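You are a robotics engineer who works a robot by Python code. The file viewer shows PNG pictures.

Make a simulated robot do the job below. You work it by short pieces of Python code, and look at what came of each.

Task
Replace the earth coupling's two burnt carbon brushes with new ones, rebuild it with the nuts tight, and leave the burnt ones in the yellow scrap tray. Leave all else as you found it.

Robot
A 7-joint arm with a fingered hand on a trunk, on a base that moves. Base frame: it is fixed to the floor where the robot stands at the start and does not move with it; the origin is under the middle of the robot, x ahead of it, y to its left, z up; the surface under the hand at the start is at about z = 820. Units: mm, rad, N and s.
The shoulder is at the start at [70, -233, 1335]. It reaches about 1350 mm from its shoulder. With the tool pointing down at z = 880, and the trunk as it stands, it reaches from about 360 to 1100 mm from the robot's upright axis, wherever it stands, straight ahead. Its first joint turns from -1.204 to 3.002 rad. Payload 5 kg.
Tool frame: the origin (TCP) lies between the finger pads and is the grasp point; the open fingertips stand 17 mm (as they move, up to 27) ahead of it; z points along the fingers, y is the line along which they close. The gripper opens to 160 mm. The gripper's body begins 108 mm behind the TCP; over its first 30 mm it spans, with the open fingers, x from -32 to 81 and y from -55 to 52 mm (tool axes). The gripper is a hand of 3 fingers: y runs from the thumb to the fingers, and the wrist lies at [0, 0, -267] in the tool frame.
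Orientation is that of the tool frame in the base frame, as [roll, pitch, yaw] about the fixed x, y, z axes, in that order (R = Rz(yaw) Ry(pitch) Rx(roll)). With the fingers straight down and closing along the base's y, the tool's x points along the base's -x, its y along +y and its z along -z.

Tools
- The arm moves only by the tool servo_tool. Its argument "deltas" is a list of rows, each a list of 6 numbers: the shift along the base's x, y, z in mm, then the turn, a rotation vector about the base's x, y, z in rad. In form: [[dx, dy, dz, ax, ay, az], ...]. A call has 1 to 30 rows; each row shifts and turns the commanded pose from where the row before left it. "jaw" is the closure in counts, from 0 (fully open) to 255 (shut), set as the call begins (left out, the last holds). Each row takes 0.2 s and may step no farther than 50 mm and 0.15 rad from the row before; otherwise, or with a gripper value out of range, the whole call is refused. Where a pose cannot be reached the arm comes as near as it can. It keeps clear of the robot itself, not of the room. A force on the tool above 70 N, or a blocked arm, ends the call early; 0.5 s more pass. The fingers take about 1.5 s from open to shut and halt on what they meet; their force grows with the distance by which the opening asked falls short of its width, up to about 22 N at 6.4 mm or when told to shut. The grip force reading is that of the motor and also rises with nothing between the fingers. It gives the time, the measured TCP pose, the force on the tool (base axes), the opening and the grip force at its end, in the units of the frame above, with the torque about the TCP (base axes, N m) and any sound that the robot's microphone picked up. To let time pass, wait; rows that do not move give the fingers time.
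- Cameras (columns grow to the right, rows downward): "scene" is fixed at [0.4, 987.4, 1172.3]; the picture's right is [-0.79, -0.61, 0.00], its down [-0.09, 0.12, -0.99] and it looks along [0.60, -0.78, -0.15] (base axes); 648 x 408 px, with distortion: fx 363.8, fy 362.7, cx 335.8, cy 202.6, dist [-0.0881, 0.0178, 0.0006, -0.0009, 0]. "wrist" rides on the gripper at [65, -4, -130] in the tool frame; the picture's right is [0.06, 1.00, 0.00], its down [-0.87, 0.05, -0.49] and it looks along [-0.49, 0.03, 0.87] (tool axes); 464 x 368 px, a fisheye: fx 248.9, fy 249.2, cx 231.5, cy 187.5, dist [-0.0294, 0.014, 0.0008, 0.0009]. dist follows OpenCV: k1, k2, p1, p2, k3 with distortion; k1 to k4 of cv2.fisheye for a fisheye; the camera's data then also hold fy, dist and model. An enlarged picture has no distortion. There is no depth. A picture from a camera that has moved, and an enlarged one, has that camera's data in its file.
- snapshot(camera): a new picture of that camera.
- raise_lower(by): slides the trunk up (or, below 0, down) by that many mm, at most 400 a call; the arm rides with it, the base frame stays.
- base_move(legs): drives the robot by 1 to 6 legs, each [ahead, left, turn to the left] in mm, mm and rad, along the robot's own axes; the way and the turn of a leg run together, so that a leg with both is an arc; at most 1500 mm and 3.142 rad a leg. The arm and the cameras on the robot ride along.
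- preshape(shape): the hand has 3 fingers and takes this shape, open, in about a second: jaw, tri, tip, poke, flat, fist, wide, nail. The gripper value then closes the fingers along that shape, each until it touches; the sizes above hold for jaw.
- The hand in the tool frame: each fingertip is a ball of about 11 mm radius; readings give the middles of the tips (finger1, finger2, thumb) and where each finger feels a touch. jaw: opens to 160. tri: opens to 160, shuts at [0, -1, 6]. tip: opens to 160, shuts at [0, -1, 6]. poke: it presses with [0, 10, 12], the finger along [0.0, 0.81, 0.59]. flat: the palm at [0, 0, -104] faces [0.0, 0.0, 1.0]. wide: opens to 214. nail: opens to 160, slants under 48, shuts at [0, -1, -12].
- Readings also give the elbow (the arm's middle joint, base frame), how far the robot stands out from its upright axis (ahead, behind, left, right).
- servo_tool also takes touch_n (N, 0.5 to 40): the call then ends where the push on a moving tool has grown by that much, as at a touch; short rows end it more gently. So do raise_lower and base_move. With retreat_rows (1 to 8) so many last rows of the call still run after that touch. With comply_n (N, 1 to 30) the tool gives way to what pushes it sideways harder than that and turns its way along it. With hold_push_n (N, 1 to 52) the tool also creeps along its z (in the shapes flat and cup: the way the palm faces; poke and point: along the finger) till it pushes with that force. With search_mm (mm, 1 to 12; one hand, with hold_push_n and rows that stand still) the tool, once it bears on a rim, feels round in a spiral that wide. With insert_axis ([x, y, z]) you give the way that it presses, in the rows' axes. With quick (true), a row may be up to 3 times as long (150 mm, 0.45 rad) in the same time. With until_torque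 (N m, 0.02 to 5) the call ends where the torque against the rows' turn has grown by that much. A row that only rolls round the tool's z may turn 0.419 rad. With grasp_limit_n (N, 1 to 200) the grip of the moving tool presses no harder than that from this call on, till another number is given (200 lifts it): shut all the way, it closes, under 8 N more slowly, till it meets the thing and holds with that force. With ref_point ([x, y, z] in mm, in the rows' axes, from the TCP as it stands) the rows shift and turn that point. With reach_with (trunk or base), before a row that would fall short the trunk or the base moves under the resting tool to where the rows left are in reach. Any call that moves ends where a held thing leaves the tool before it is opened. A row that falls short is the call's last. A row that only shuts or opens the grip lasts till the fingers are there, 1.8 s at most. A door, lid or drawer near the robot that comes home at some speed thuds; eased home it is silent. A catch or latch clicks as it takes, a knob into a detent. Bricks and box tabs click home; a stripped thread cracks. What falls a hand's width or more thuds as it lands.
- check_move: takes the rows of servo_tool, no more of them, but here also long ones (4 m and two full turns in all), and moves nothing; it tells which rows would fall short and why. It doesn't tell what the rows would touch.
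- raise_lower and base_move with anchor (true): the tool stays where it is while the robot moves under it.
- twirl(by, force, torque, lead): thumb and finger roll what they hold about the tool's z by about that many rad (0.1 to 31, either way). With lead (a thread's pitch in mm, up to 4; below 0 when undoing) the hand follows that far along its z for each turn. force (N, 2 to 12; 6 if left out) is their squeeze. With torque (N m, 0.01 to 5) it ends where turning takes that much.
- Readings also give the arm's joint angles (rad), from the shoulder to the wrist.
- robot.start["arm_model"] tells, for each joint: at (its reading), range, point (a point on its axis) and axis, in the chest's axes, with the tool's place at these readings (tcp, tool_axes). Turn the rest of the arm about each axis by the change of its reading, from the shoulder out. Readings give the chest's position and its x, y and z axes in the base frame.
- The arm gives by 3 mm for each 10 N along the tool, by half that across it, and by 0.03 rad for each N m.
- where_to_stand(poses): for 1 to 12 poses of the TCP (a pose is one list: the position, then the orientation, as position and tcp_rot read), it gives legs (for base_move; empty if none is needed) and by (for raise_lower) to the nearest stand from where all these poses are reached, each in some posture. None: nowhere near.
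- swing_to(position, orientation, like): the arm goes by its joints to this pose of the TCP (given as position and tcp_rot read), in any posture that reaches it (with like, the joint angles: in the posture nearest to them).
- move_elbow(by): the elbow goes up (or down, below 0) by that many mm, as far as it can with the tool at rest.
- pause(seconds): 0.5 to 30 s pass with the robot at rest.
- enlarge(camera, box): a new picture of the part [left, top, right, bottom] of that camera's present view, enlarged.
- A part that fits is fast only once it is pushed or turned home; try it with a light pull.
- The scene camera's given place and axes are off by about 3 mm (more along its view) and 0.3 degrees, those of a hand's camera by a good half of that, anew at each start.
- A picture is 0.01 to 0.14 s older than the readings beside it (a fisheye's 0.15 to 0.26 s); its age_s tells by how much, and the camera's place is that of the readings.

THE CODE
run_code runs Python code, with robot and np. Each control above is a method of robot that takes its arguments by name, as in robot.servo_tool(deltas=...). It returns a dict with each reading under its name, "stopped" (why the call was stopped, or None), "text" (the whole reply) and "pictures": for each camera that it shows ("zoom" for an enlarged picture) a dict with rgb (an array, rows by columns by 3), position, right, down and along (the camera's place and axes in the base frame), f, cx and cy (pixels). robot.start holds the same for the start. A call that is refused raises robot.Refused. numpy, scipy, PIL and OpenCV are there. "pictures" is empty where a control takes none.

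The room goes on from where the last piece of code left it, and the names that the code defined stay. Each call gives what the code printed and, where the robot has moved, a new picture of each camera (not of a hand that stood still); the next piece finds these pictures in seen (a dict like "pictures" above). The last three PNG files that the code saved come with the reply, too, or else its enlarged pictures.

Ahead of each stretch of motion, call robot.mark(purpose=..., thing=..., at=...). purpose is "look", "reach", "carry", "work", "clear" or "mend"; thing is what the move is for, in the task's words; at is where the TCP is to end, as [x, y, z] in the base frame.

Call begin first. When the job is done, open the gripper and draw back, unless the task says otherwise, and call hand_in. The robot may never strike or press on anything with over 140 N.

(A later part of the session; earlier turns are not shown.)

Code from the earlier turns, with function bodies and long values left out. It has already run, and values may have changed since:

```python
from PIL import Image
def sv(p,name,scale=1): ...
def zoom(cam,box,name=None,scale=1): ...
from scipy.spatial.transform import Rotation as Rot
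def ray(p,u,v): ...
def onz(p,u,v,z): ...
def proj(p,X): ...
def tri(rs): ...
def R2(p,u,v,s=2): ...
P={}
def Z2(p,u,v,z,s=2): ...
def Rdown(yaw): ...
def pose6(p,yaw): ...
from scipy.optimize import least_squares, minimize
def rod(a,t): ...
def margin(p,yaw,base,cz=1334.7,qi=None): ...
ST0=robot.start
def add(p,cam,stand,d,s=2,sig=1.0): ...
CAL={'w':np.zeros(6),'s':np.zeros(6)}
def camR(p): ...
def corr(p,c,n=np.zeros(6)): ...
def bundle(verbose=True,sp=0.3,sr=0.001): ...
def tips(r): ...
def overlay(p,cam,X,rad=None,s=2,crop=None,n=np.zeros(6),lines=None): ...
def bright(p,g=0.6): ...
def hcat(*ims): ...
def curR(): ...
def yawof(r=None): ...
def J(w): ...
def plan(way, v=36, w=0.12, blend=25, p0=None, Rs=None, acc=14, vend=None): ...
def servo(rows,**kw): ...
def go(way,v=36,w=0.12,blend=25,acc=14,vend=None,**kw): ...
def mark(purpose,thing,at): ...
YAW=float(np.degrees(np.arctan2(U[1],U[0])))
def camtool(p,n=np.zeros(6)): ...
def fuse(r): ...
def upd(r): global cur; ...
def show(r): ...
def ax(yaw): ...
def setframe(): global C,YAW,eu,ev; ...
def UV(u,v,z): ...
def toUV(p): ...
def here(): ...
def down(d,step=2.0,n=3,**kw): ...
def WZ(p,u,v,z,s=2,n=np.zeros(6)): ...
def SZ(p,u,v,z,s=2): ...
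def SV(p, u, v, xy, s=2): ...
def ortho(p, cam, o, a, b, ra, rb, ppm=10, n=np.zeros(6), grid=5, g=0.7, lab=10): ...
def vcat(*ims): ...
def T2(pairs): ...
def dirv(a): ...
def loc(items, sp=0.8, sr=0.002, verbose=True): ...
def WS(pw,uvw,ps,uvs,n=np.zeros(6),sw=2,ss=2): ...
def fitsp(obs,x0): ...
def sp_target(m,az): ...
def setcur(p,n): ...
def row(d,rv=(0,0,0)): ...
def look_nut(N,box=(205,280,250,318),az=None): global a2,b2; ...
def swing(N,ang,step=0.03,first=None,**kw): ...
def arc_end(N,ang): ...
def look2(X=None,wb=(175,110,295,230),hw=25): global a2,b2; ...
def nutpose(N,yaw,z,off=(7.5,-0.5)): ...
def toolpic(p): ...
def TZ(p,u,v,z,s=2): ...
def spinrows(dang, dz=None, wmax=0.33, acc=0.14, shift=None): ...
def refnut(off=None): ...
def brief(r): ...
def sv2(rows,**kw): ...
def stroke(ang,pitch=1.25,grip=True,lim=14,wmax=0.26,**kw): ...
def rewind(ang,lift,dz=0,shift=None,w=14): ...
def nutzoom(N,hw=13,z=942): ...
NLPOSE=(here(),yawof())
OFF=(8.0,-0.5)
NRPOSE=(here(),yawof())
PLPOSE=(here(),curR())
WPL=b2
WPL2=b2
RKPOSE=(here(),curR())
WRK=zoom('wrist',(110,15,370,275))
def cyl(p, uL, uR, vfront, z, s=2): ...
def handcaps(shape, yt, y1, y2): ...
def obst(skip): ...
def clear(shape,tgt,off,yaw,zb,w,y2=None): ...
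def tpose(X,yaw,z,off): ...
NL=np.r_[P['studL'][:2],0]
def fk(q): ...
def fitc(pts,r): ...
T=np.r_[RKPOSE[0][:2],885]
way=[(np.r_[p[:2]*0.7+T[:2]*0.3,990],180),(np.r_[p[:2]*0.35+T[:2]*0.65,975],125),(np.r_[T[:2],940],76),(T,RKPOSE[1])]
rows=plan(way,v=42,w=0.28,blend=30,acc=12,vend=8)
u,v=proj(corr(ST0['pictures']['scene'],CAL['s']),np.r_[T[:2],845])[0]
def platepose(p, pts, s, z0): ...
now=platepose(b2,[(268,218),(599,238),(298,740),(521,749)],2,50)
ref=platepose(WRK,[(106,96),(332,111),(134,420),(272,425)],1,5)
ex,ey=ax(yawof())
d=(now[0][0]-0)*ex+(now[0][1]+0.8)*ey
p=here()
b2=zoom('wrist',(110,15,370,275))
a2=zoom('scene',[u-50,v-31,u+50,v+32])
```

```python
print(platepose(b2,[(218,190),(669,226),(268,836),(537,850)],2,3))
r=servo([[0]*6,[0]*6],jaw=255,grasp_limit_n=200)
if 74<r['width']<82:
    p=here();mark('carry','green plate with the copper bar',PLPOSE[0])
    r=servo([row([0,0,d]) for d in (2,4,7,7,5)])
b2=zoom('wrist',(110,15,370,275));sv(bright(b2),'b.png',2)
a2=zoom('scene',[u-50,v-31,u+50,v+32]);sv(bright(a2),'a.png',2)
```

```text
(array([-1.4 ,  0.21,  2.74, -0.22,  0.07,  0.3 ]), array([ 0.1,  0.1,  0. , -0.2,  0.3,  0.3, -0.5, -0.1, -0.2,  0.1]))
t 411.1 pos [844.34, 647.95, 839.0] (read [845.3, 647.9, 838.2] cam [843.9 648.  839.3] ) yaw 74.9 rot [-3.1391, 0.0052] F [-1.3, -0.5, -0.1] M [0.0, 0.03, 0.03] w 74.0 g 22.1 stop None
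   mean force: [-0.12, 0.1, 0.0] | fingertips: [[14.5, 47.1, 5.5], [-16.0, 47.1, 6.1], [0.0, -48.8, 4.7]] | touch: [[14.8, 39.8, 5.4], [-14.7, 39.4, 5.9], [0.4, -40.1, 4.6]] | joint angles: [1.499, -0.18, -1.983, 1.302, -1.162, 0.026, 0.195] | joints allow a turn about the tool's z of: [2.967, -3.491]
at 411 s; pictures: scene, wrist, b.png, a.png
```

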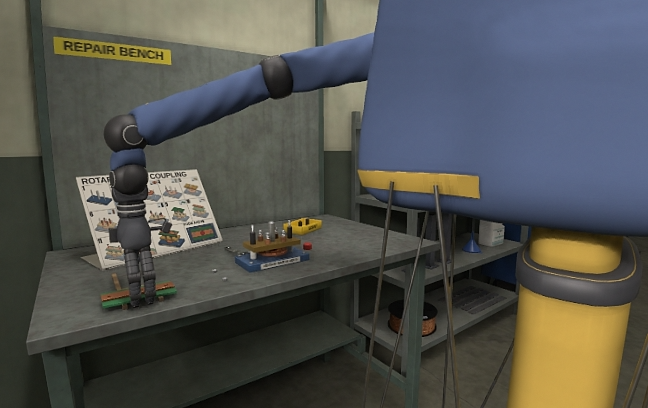

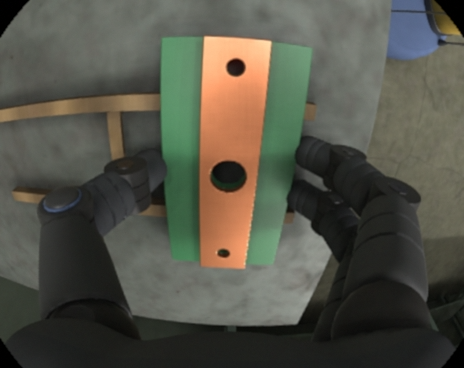

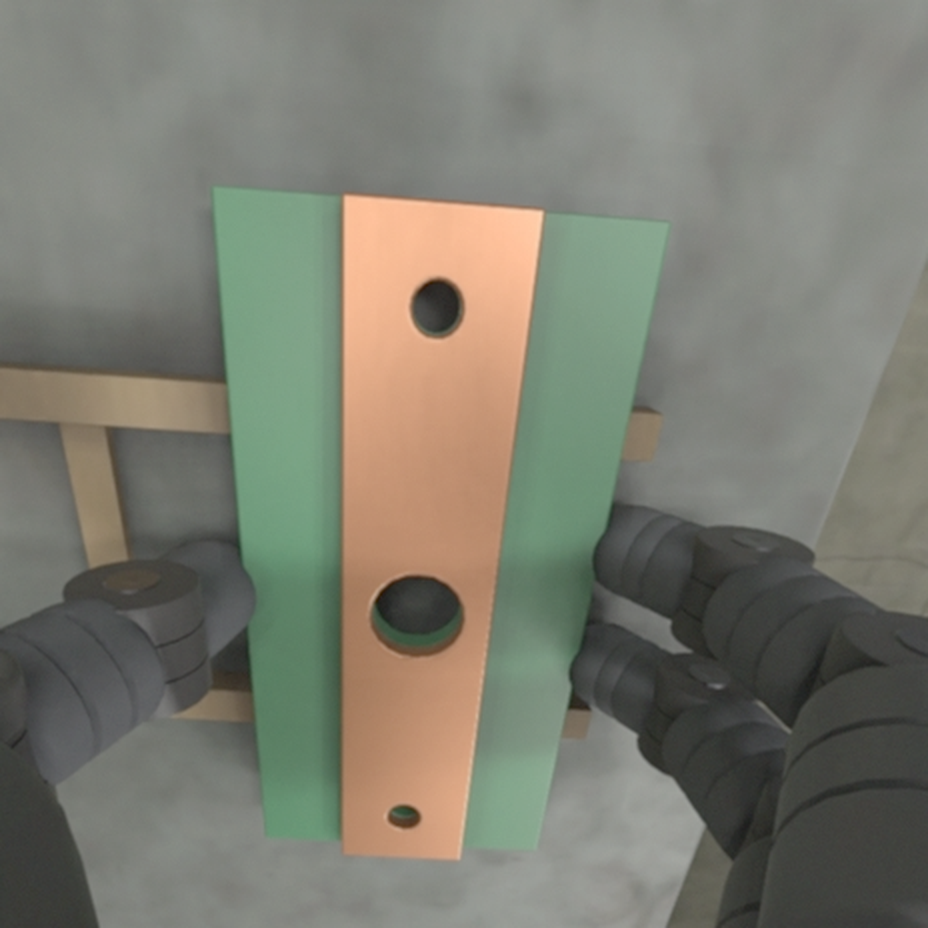

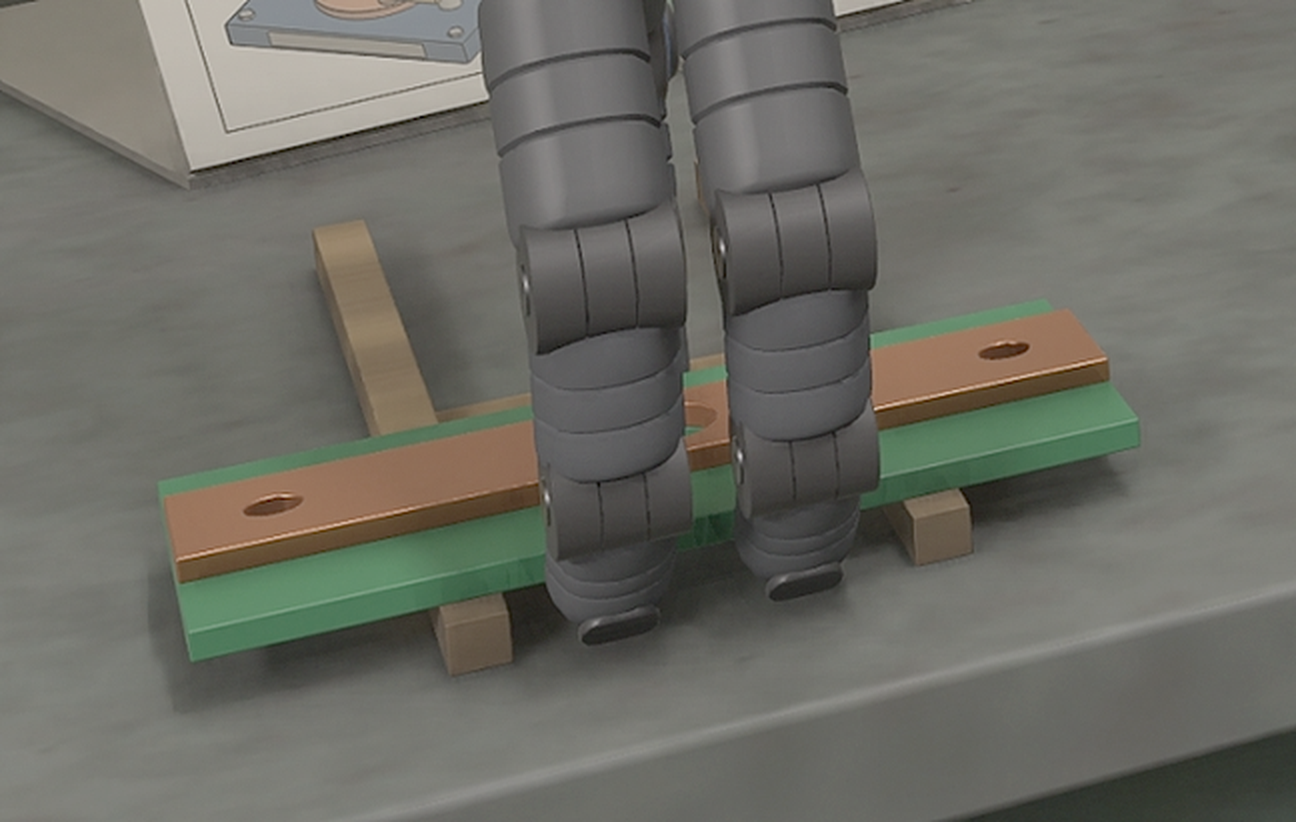

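```python
p=here();mark('carry','green plate with the copper bar',PLPOSE[0])
T=np.r_[PLPOSE[0][:2],964]
r=go([(np.r_[p[:2],900],74.6),(np.r_[p[:2]*0.45+T[:2]*0.55,988],74.4),(np.r_[T[:2],988],74.2),(T,74.2)],v=26,blend=35,acc=4,vend=4)
b2=zoom('wrist',(110,15,370,275));sv(bright(b2),'b.png',2)
u,v=proj(corr(ST0['pictures']['scene'],CAL['s']),UV(0,0,935))[0]
a2=zoom('scene',[u-36,v-22,u+36,v+23]);sv(bright(a2),'a.png',2)
```

```text
t 417.2 pos [808.81, 255.47, 964.11] (read [808.5, 254.7, 965.2] cam [808.9 255.8 963.6] ) yaw 73.9 rot [3.1402, -0.0035] F [0.1, -0.2, -2.2] M [0.03, 0.01, 0.0] w 73.5 g 21.6 stop None
   fingertips: [[14.5, 47.1, 5.5], [-15.9, 46.8, 6.6], [0.0, -48.8, 4.7]] | touch: [[14.1, 39.1, 5.3], [-15.2, 39.8, 6.9], [-0.6, -40.3, 4.0]] | joint angles: [1.738, 0.52, -2.019, 2.0, -1.185, -0.019, 0.152] | joints allow a turn about the tool's z of: [2.793, -3.142]
at 417 s; pictures: scene, wrist, b.png, a.png
```

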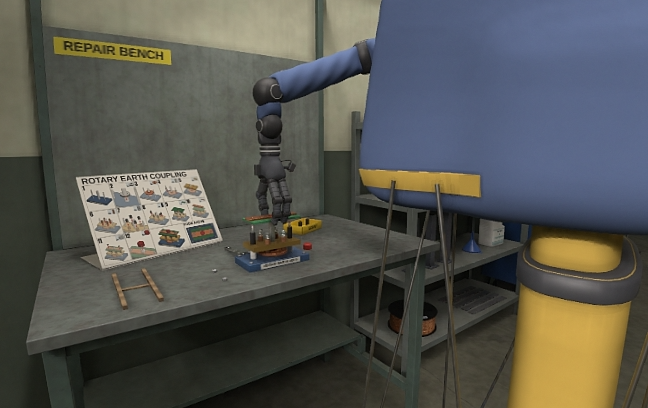

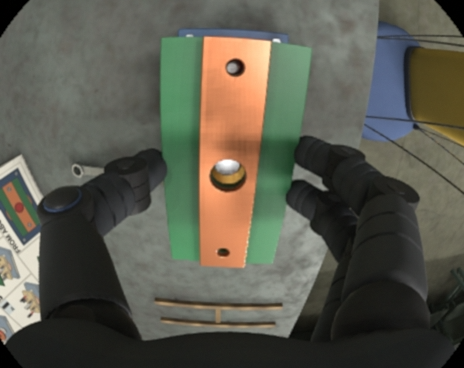

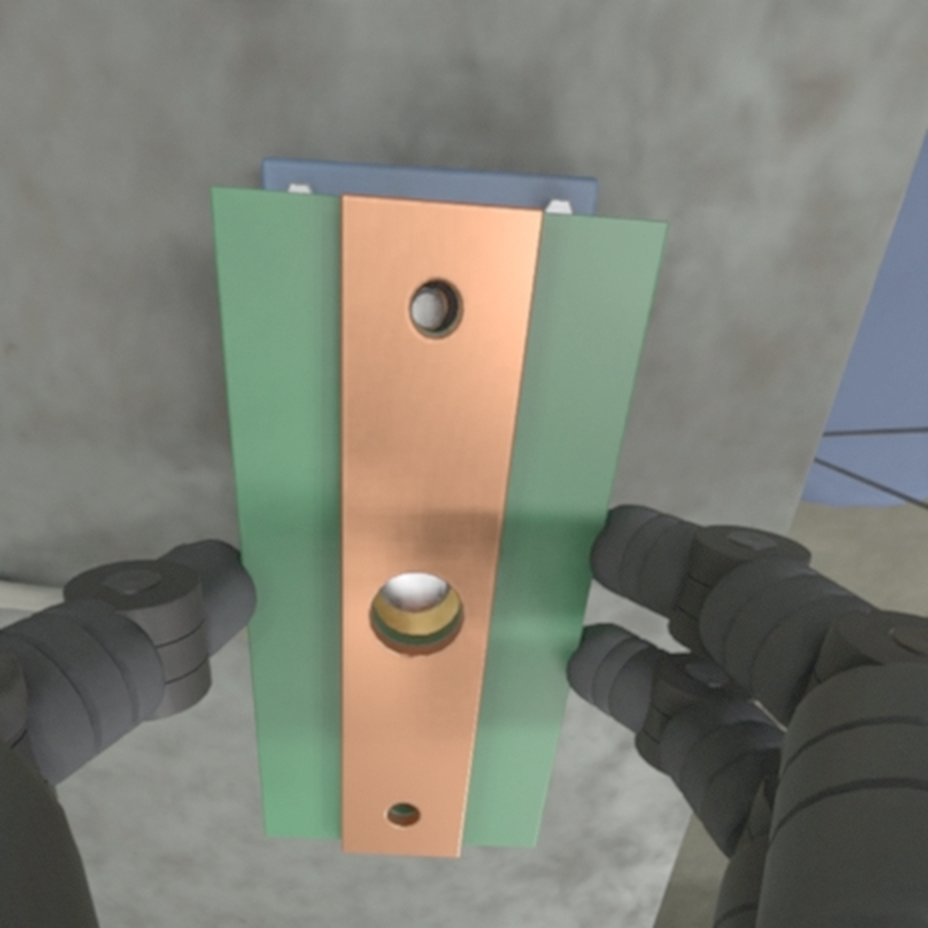

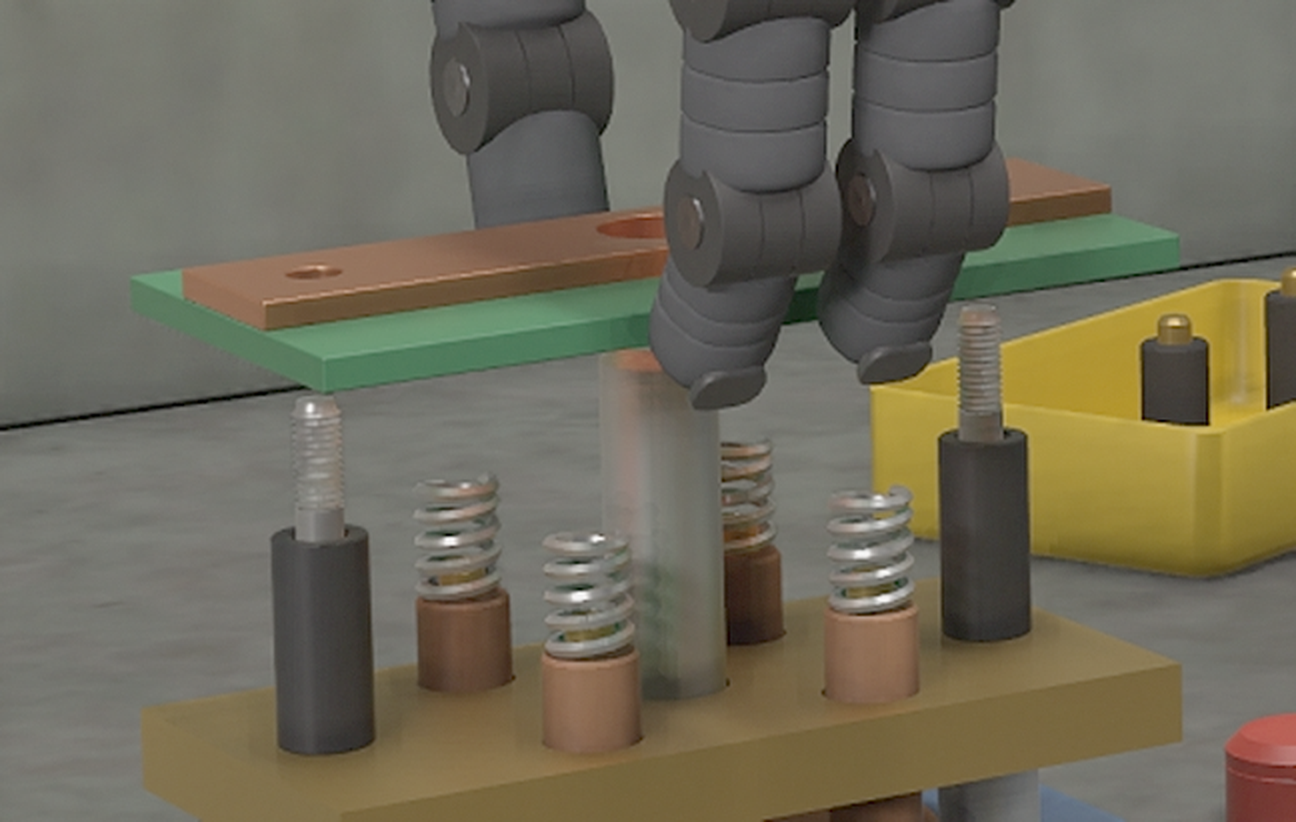

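```python
hR=zoom('wrist',(214,48,254,88));hC=zoom('wrist',(203,148,253,198))
hcat(Image.fromarray(bright(hR)['rgb']),Image.fromarray(bright(hC)['rgb'])).resize((1392,696),Image.LANCZOS).save('c.png')
print('L hole',SV(a2,313.5,272,NL),'stud',SV(a2,316,399,NL))
print('corners',[np.round(toUV(SZ(a2,u,v,z)),1) for u,v,z in [(325,361,961.3),(1180,236,961.3),(131,277,961.3)]])
print([ (k,np.round(SV(a2,u,v,P[k]),2)) for k,(u,v) in dict(greenFLu=(325,361),greenFRu=(1180,236),greenBLu=(131,277),cuFLu=(265,305),cuFRu=(1111,189),cuBLu=(183,271),amberFR=(1182,663),amberBL=(142,712)).items()])
print(platepose(b2,[(212,186),(667,221),(265,837),(537,848)],2,3))
```

```text
L hole [  0.24 965.28] stud [ -0.06 944.08]
corners [array([ 81.9, -49.3, 961.3]), array([-79.3, -39.4, 961.3]), array([ 79.7,  32.8, 961.3])]
[('greenFLu', array([  0.18, 959.3 ])), ('greenFRu', array([  1.11, 961.55])), ('greenBLu', array([  1.13, 960.08])), ('cuFLu', array([  0.41, 964.57])), ('cuFRu', array([  1.26, 966.33])), ('cuBLu', array([  0.69, 964.78])), ('amberFR', array([ -0.  , 886.23])), ('amberBL', array([  0.47, 885.28]))]
(array([-0.84, -0.32,  2.16,  0.18,  0.16,  0.17]), array([ 0.1, -0.1, -0.1, -0.2,  0.9,  0.2, -0.9,  0.3,  0.2,  0.2]))
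at 417 s; pictures: c.png
```

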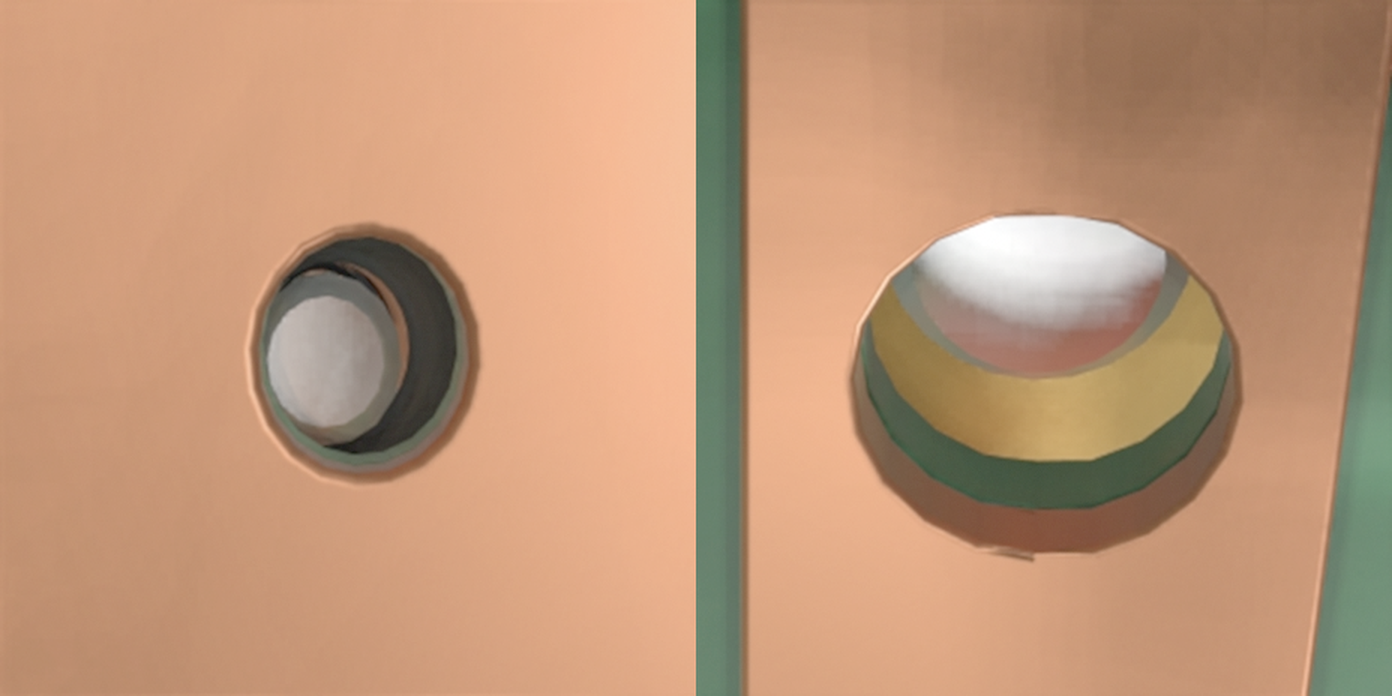

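```python
s=1.5
h1=TZ(hR,364,354,-2.8,s);h2=TZ(hR,357,346,7.2,s);st=TZ(hR,326,361,19,s);print(h1,h2,st)
print('dia',TZ(hR,481,358,-2.8,s)-TZ(hR,246,352,-2.8,s),TZ(hR,456,348,7.2,s)-TZ(hR,259,344,7.2,s),TZ(hR,385,363,19,s)-TZ(hR,267,359,19,s))
c1=TZ(hC,350.5,383,-2.8,s);print(c1,TZ(hC,1241-696,390,-2.8,s)-TZ(hC,852-696,375,-2.8,s))
print('shaft top face',fitc([TZ(hC,u-696,v,17,s) for u,v in [(915,262),(945,293),(990,320),(1050,330),(1110,315),(1150,285),(1165,258)]],8.0))
print('shaft rim',fitc([TZ(hC,u-696,v,19.5,s) for u,v in [(893,280),(915,320),(960,360),(1040,378),(1120,358),(1165,320),(1189,278)]],10.0))
print(toUV(here()),yawof(),YAW)
```

```text
[61.14 -0.1  -2.8 ] [61.16 -0.28  7.2 ] [60.06 -1.65 19.  ]
dia [ 0.39 10.35  0.  ] [0.39 9.33 0.  ] [0.18 6.08 0.  ]
[-0.66 -0.34 -2.8 ] [ 0.36 21.69  0.  ]
shaft top face (array([-10.73,   0.01]), array([ 3.83,  1.03, -2.25, -4.2 , -1.71,  1.52,  3.51]))
shaft rim (array([-15.74,   0.03]), array([ 4.68,  1.71, -2.33, -5.87, -2.51,  1.45,  4.66]))
[ -1.21  -0.55 964.11] 73.9111346535768 74.43153945663127
at 417 s; pictures: none, as the robot has not moved
```

```python
def fitc(pts,r,c0=None):
    pts=np.array(pts)[:,:2];s=least_squares(lambda c:np.linalg.norm(pts-c,axis=1)-r,pts.mean(0)+[-4,3] if c0 is None else c0);return np.round(s.x,2),np.round(s.fun,2)
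for z in (17,18):
  print(z,'shaft top face',fitc([TZ(hC,u-696,v,z,s) for u,v in [(915,262),(945,293),(990,320),(1050,330),(1110,315),(1150,285),(1165,258)]],8.0,[0,0]))
  print(z,'shaft rim',fitc([TZ(hC,u-696,v,z+2.5,s) for u,v in [(893,280),(915,320),(960,360),(1040,378),(1120,358),(1165,320),(1189,278)]],10.0,[0,0]))
  print(z,'shaft rim0',fitc([TZ(hC,u-696,v,z,s) for u,v in [(915,270),(930,315),(970,358),(1040,374),(1110,358),(1150,315),(1168,260)]],8.5,[0,0]))
```

```text
17 shaft top face (array([ 0.8 , -0.98]), array([ 0.5 ,  0.01, -0.2 , -0.21, -0.01,  0.25,  0.22]))
17 shaft rim (array([-1.65, -0.99]), array([-0.15, -0.05,  0.15,  0.  , -0.01, -0.07, -0.05]))
17 shaft rim0 (array([-1.52, -0.93]), array([-0.54, -0.23,  0.21,  0.08,  0.15, -0.28, -0.46]))
18 shaft top face (array([ 0.3 , -0.96]), array([ 0.53,  0.02, -0.21, -0.23, -0.02,  0.26,  0.25]))
18 shaft rim (array([-2.18, -0.97]), array([-0.11, -0.04,  0.14, -0.02, -0.02, -0.05, -0.01]))
18 shaft rim0 (array([-2.04, -0.91]), array([-0.5 , -0.21,  0.2 ,  0.06,  0.14, -0.27, -0.41]))
at 417 s; pictures: none, as the robot has not moved
```

```python
ex,ey=ax(yawof());d=-1.0*ex-0.6*ey;a=np.radians(0.7)
r=servo([row(d*0.5+[0,0,-2],(0,0,a/2)),row(d*0.5+[0,0,-3],(0,0,a/2)),row([0,0,-3]),row([0,0,-2.2])]+[row([0,0,-1.4])]*6,touch_n=3)
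hR=zoom('wrist',(214,48,254,88));hC=zoom('wrist',(203,148,253,198))
hcat(Image.fromarray(bright(hR)['rgb']),Image.fromarray(bright(hC)['rgb'])).resize((1392,696),Image.LANCZOS).save('c.png')
a2=zoom('scene',[u-36,v-22,u+36,v+23]);sv(bright(a2),'a.png',2)
```

```text
t 419.6 pos [809.56, 256.51, 946.06] (read [810.6, 256.2, 946.0] cam [809.1 256.6 946.1] ) yaw 74.4 rot [3.1396, -0.0047] F [-0.1, -0.9, -3.2] M [-0.03, 0.03, -0.01] w 73.5 g 22.3 stop None
   fingertips: [[14.5, 47.1, 5.5], [-15.9, 46.8, 6.6], [0.0, -48.8, 4.7]] | touch: [[15.4, 38.8, 5.7], [-14.8, 38.8, 7.6], [-0.2, -40.8, 4.5]] | joint angles: [1.712, 0.515, -2.028, 1.981, -1.173, -0.038, 0.131] | joints allow a turn about the tool's z of: [2.967, -3.142]
at 420 s; pictures: scene, wrist, c.png, a.png
```

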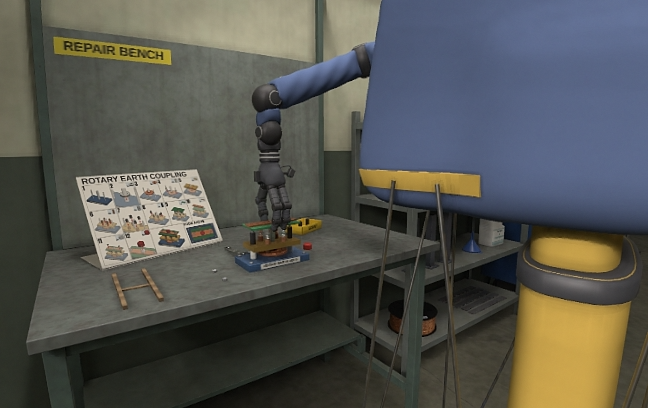

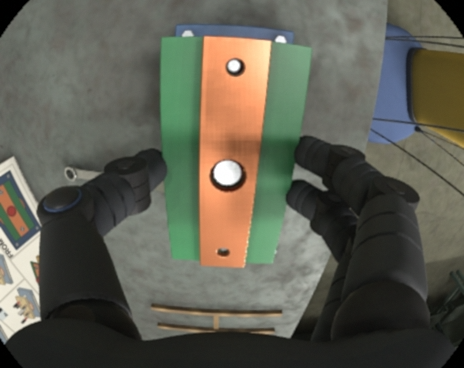

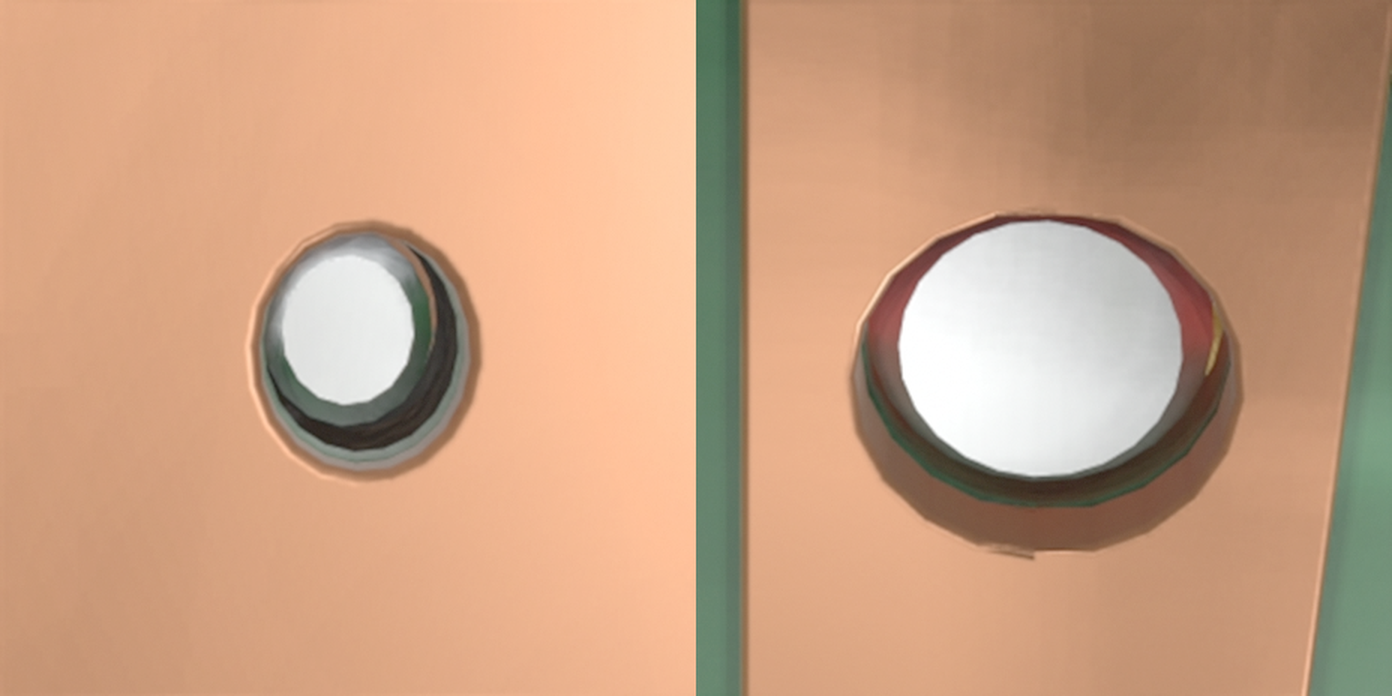

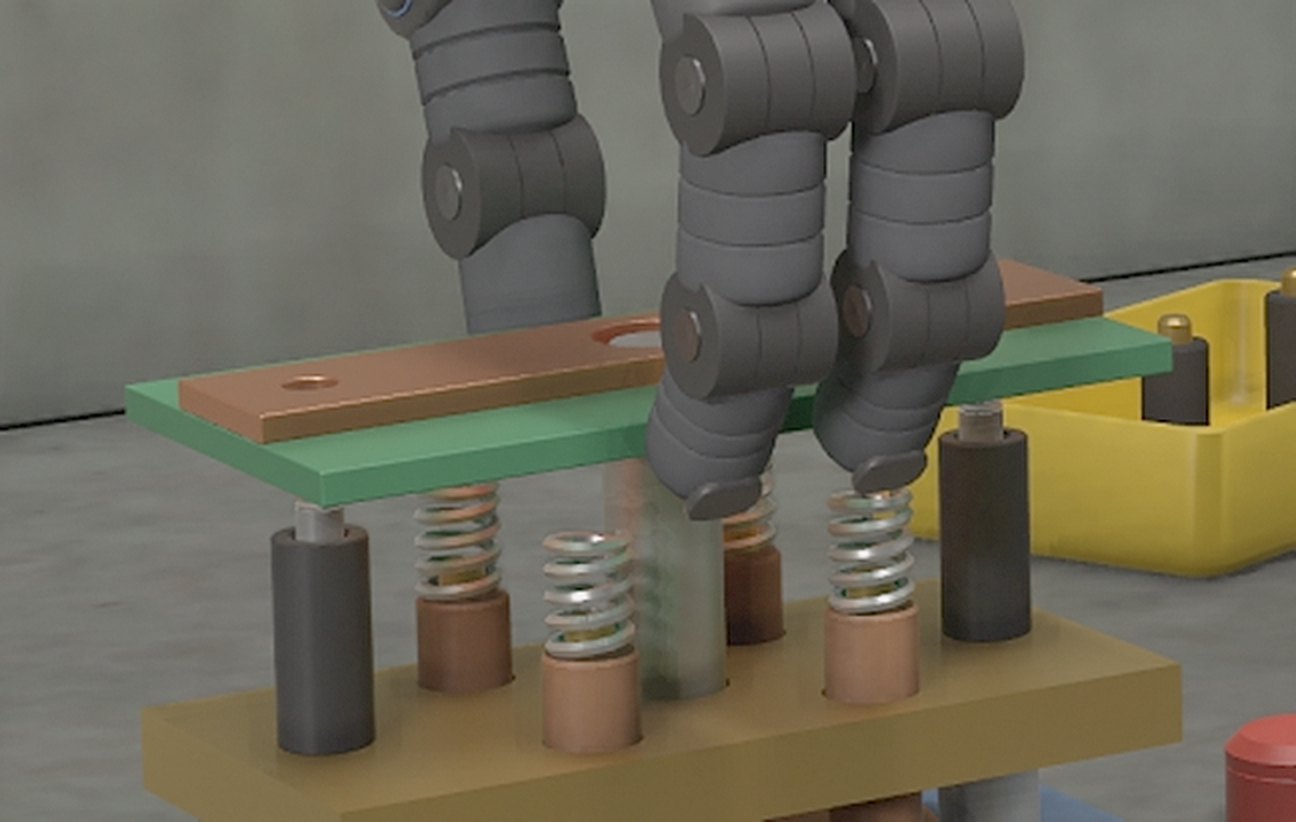

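```python
d=0.6*ex-0.3*ey
r=servo([row(d+[0,0,-1.5])]+[row([0,0,-x]) for x in (2,2.3,2.3,2.3,2,1.5,1.2,1,0.8,0.7,0.6)],touch_n=4.5)
b2=zoom('wrist',(110,15,370,275));sv(bright(b2),'b.png',2)
a2=zoom('scene',[u-36,v-22,u+36,v+23]);sv(bright(a2),'a.png',2)
```

```text
t 422.6 pos [809.75, 254.98, 929.79] (read [810.7, 254.4, 930.4] cam [809.3 255.2 929.5] ) yaw 74.4 rot [3.1388, -0.0042] F [-0.6, 0.0, -1.1] M [-0.02, -0.03, 0.02] w 73.5 g 21.8 stop stopped in row 12: the force on the tool changed by as much as was asked; the commanded pose now lies on the row's line, as far along as the tool got
   fingertips: [[14.5, 47.1, 5.5], [-14.8, 46.5, 4.8], [0.0, -48.8, 4.7]] | touch: [[14.7, 38.9, 6.6], [-15.1, 39.2, 5.9], [0.3, -40.4, 5.2]] | joint angles: [1.691, 0.511, -2.035, 1.969, -1.162, -0.058, 0.119] | joints allow a turn about the tool's z of: [2.967, -3.142] | stopped in row 12: the force on the tool changed by as much as was asked; the commanded pose now lies on the row's line, as far along as the tool got
at 423 s; pictures: scene, wrist, b.png, a.png
```

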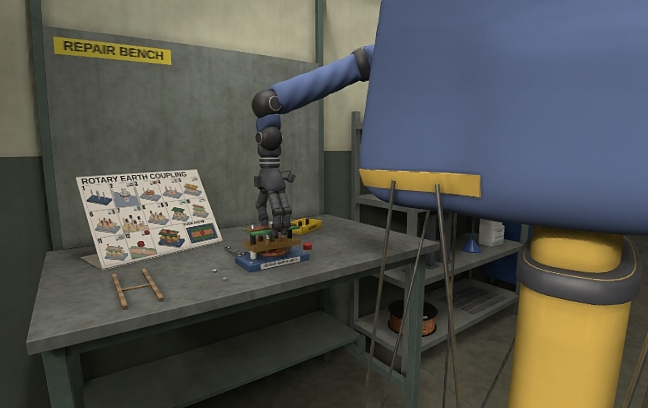

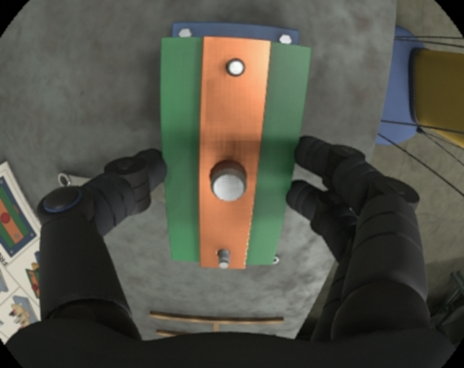

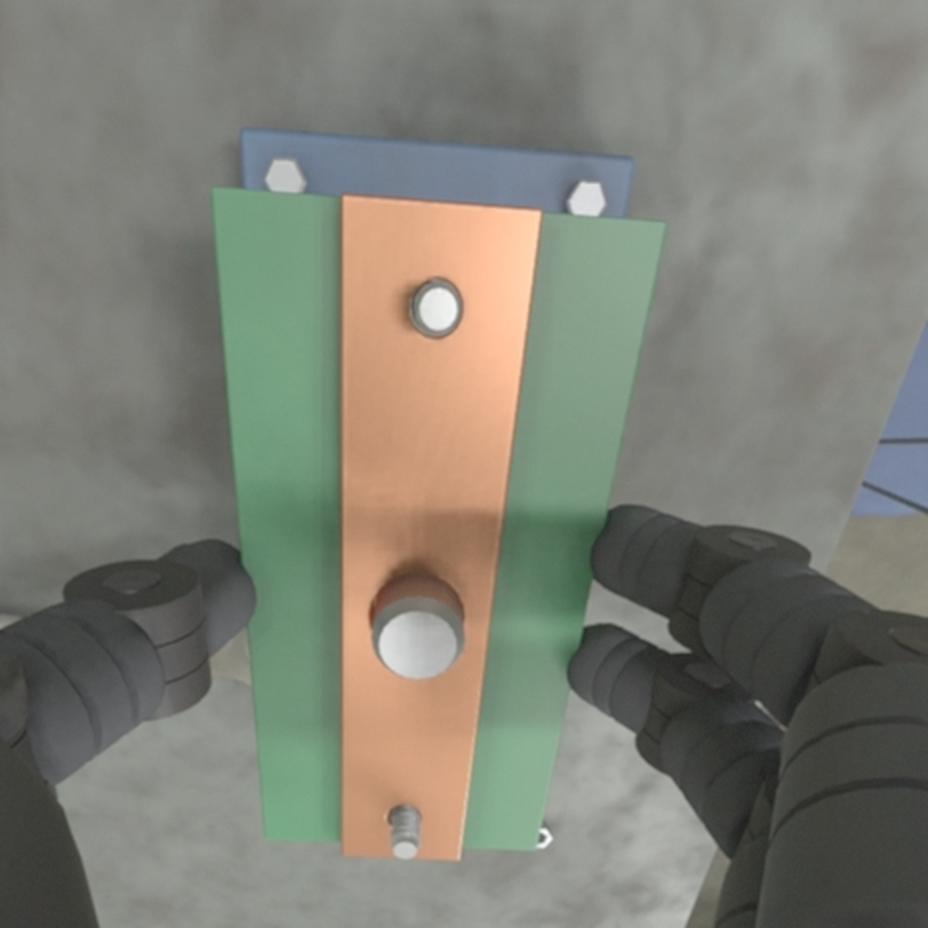

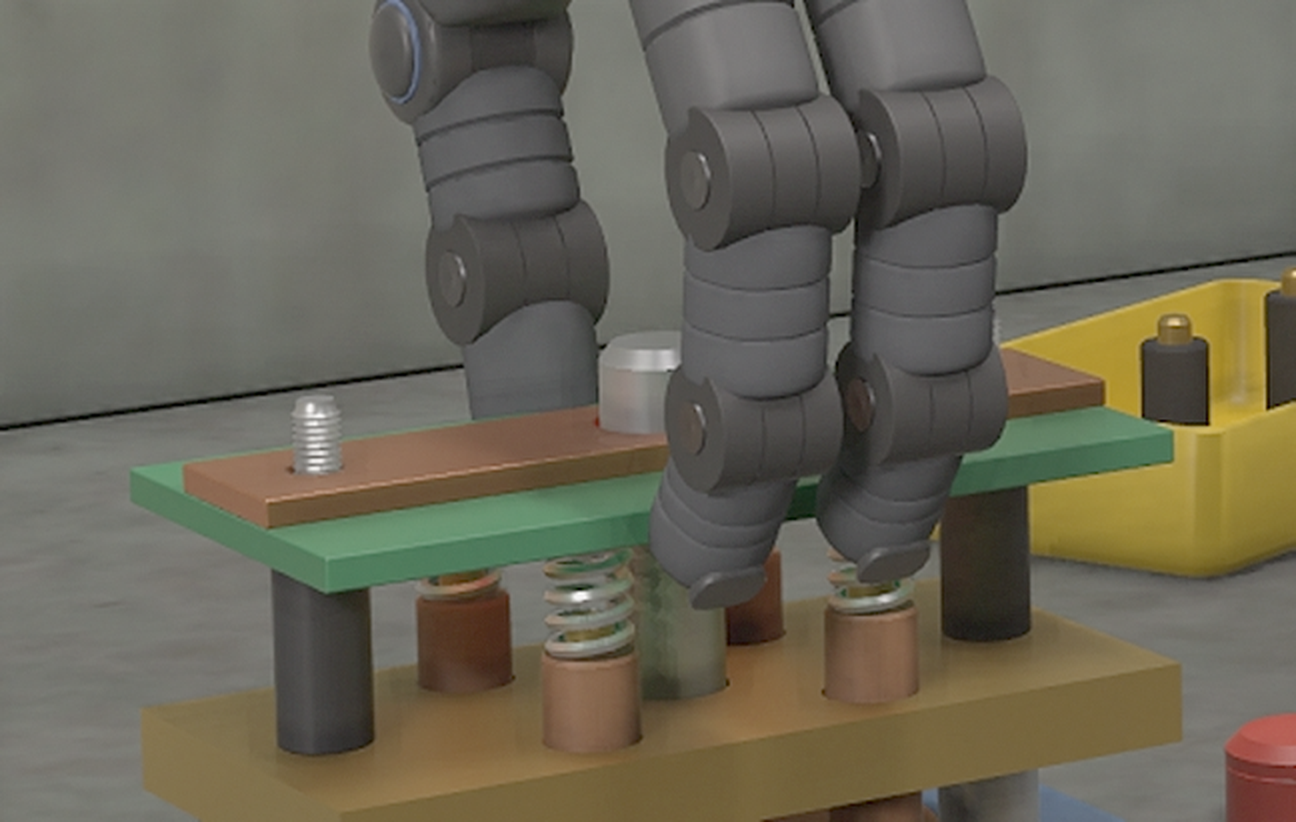

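```python
p=here();mark('clear','green plate with the copper bar',p+[0,0,50])
r=robot.preshape(shape='nail');cur=dict(r);print(r['position'],r['width'],r['contact_force'])
sv2([row([0,0,8]),row([0,0,18]),row([0,0,20])],jaw=J(110))
print(NRPOSE,NLPOSE)
p=here();T=np.r_[NRPOSE[0][:2],850];mark('reach','right nut',np.r_[T[:2],820.5])
way=[(np.r_[p[:2]*0.7+T[:2]*0.3,990],125),(np.r_[p[:2]*0.2+T[:2]*0.8,975],180),(np.r_[T[:2],905],220),(T,224.4)]
rows=plan(way,v=40,w=0.28,blend=30,acc=12,vend=8);print(len(rows),robot.check_move(deltas=rows)['text'])
r=servo(rows,quick=True,jaw=J(17))
look2(X=np.r_[T[:2],835],wb=(175,85,295,205),hw=25)
s=zoom('scene',[236,208,308,253]);sv(bright(s),'c.png',2)
```

```text
[810.4, 255.9, 930.0] 151.1 [-0.2, 0.5, -0.2]
t 424.7 [809.3 255.8 976.8] yaw 74.4 F [-0.5, -0.3, -0.3] M [0.01, -0.04, -0.05] g 1.3 stop None | fingertips: [[15.9, 67.3, 6.0], [-15.4, 66.6, 5.8], [0.0, -70.3, 4.1]]
(array([785.35, 441.29, 820.64]), -135.75046948204653) (array([861.65, 420.29, 821.08]), -135.5270159419455)
14 every row is in reach
fingertips at the last pose, as now bent (base frame): [[844.0, 404.0, 843.0], [822.0, 383.0, 843.0], [736.0, 491.0, 845.0]]
t 427.9 pos [785.44, 440.85, 849.72] (read [786.1, 440.0, 850.2] cam [785.2 441.2 849.5] ) yaw -135.5 rot [-3.141, -0.0006] F [-0.4, 0.1, -0.7] M [0.01, -0.02, -0.02] w 16.9 g 0.0 stop None
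   fingertips: [[15.3, 18.9, -12.1], [-15.7, 19.4, -11.7], [-0.5, -21.1, -11.8]] | joint angles: [1.698, 0.093, -2.225, 1.808, -0.92, -0.019, -2.251] | joints allow a turn about the tool's z of: [5.411, -0.873]
at 428 s; pictures: scene, wrist, b.png, a.png, c.png
```

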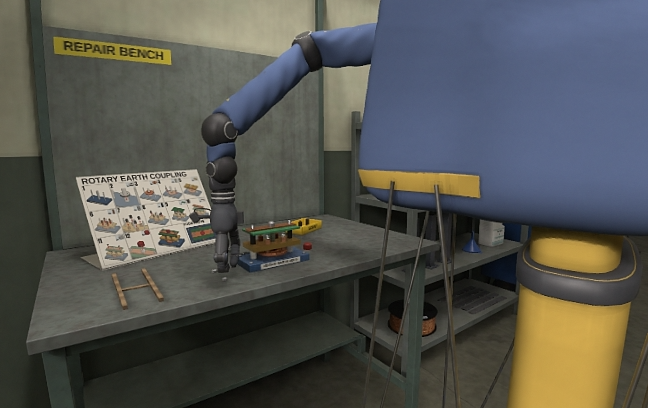

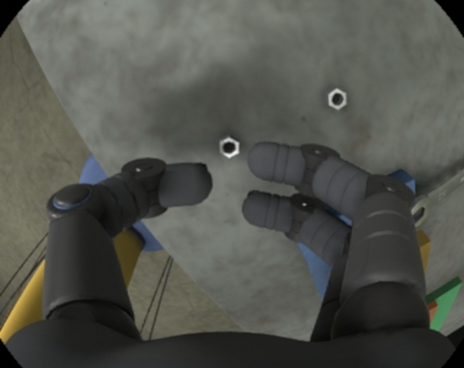

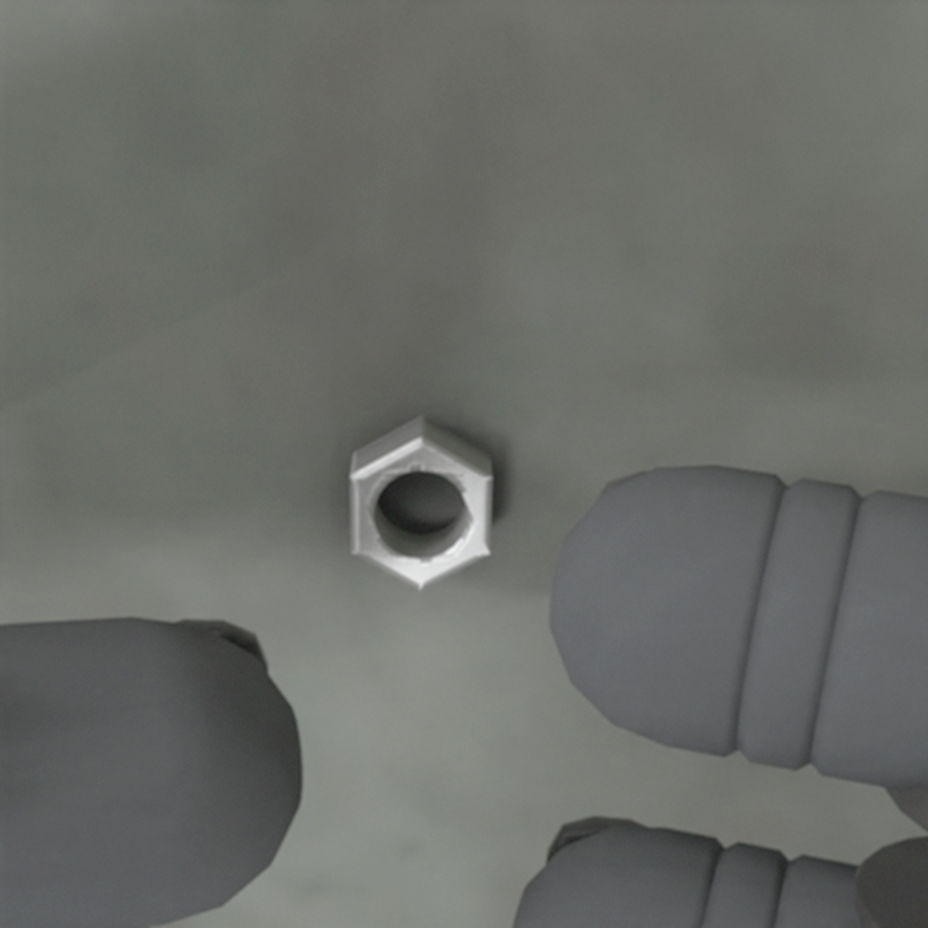

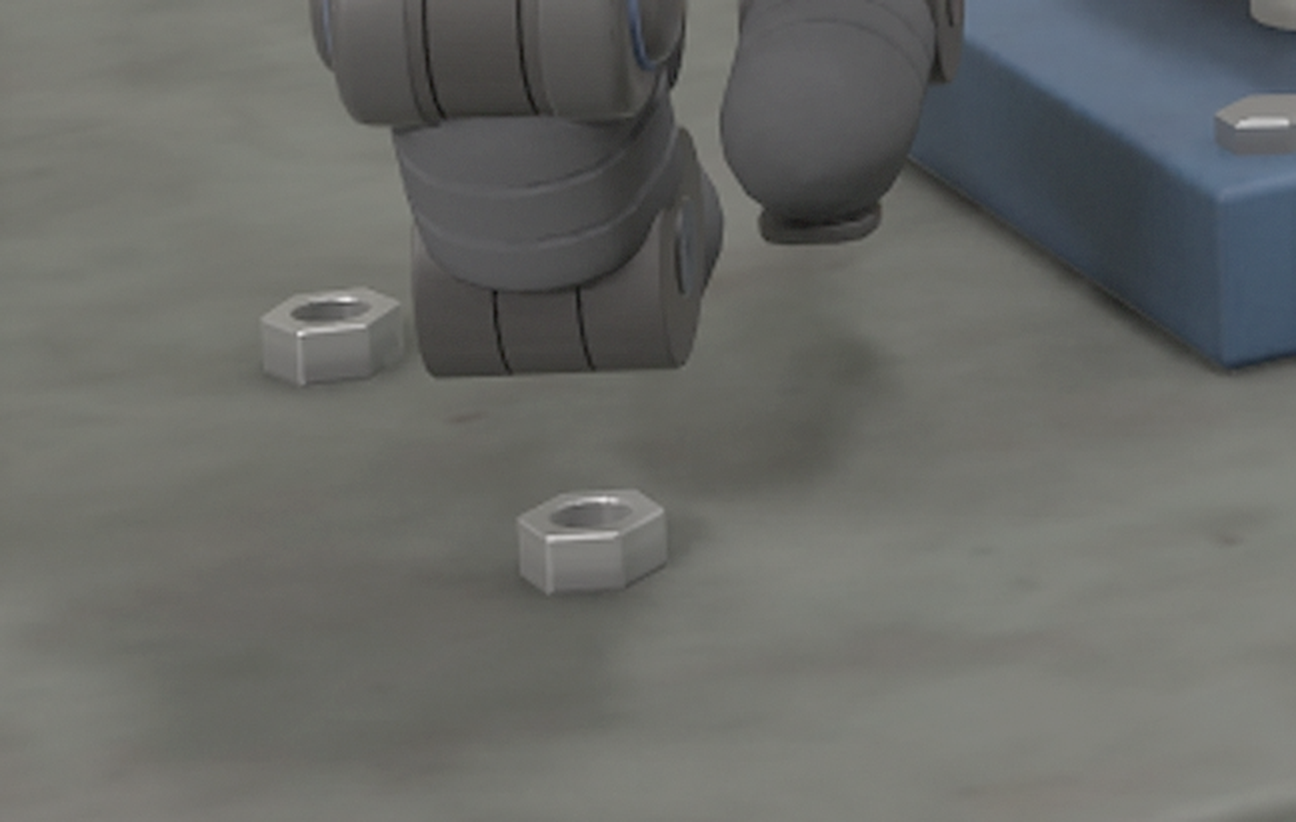

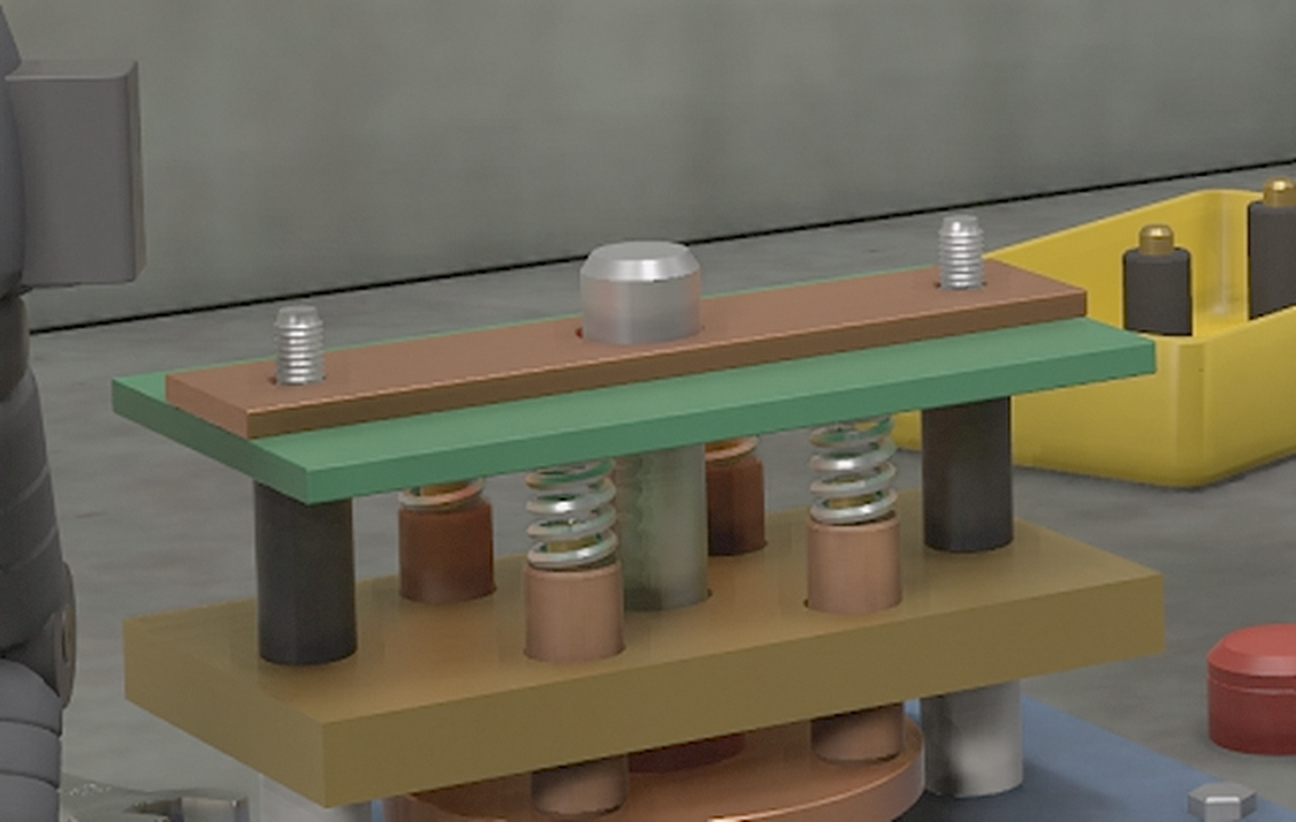

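```python
PLa=s
print([ (k,np.round(SV(PLa,u,v,P[k]),2)) for k,(u,v) in dict(greenFLu=(307,470),greenFRu=(1156,339),cuFLu=(248,411),cuFRu=(1087,291)).items()])
def hexfit(p,pts,z,s=2):
    X=np.array([TZ(p,u,v,z,s)[:2] for u,v in pts]);c=X.mean(0);d=X-c
    a=np.angle(np.mean(np.exp(6j*np.arctan2(d[:,1],d[:,0]))))/6
    return np.round(c,2),round(np.degrees(a),1),round(np.linalg.norm(d,axis=1).mean(),2)
zt=here()[2]-826.8
c,a,R_=hexfit(b2,[(422,438),(492,476),(489,554),(421,586),(353,553),(351,476)],zt);print(c,a,R_)
zl=zoom('wrist',(317,79,357,119));sv(bright(zl),'c.png',2);zlpose=(here(),yawof())
ex,ey=ax(yawof());N=here()+c[0]*ex+c[1]*ey;yw=224.5-a;print(N,yw)
T=nutpose(N,yw,823,OFF)
r=go([(np.r_[T[:2],838],yw),(T,yw)],v=8,blend=4,acc=4,vend=3)
r=down(4.5,0.9,2)
look2(X=np.r_[T[:2],830],wb=(175,95,295,215),hw=25)
```

```text
[('greenFLu', array([ -0.9 , 927.33])), ('greenFRu', array([ -0.41, 927.81])), ('cuFLu', array([ -0.56, 932.59])), ('cuFRu', array([ -0.33, 932.29]))]
[ 7.27 -0.19] -3.0 7.36
[790.49 446.08 849.72] 227.5
t 429.2 pos [785.74, 440.82, 823.22] (read [786.0, 441.5, 823.6] cam [785.6 440.5 823.1] ) yaw -132.3 rot [-3.1359, -0.0014] F [-0.2, 0.0, 0.9] M [0.02, 0.0, 0.02] w 16.9 g 0.1 stop None
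   fingertips: [[15.3, 18.9, -12.1], [-15.7, 19.4, -11.7], [-0.5, -21.1, -11.8]] | joint angles: [1.618, 0.106, -2.201, 1.761, -0.946, -0.066, -2.356] | joints allow a turn about the tool's z of: [5.411, -0.698]
t 430.5 pos [785.44, 440.62, 818.71] (read [787.2, 440.7, 818.5] cam [784.7 440.6 818.8] ) yaw -132.3 rot [-3.1363, 0.0001] F [-0.3, -0.3, 0.9] M [-0.04, -0.01, -0.02] w 17.6 g 0.0 stop None
   fingertips: [[15.3, 18.9, -12.1], [-15.7, 19.4, -11.7], [-0.5, -21.1, -11.8]] | joint angles: [1.611, 0.105, -2.204, 1.756, -0.941, -0.07, -2.36] | joints allow a turn about the tool's z of: [5.585, -0.698]
at 431 s; pictures: scene, wrist, c.png, b.png, a.png
```

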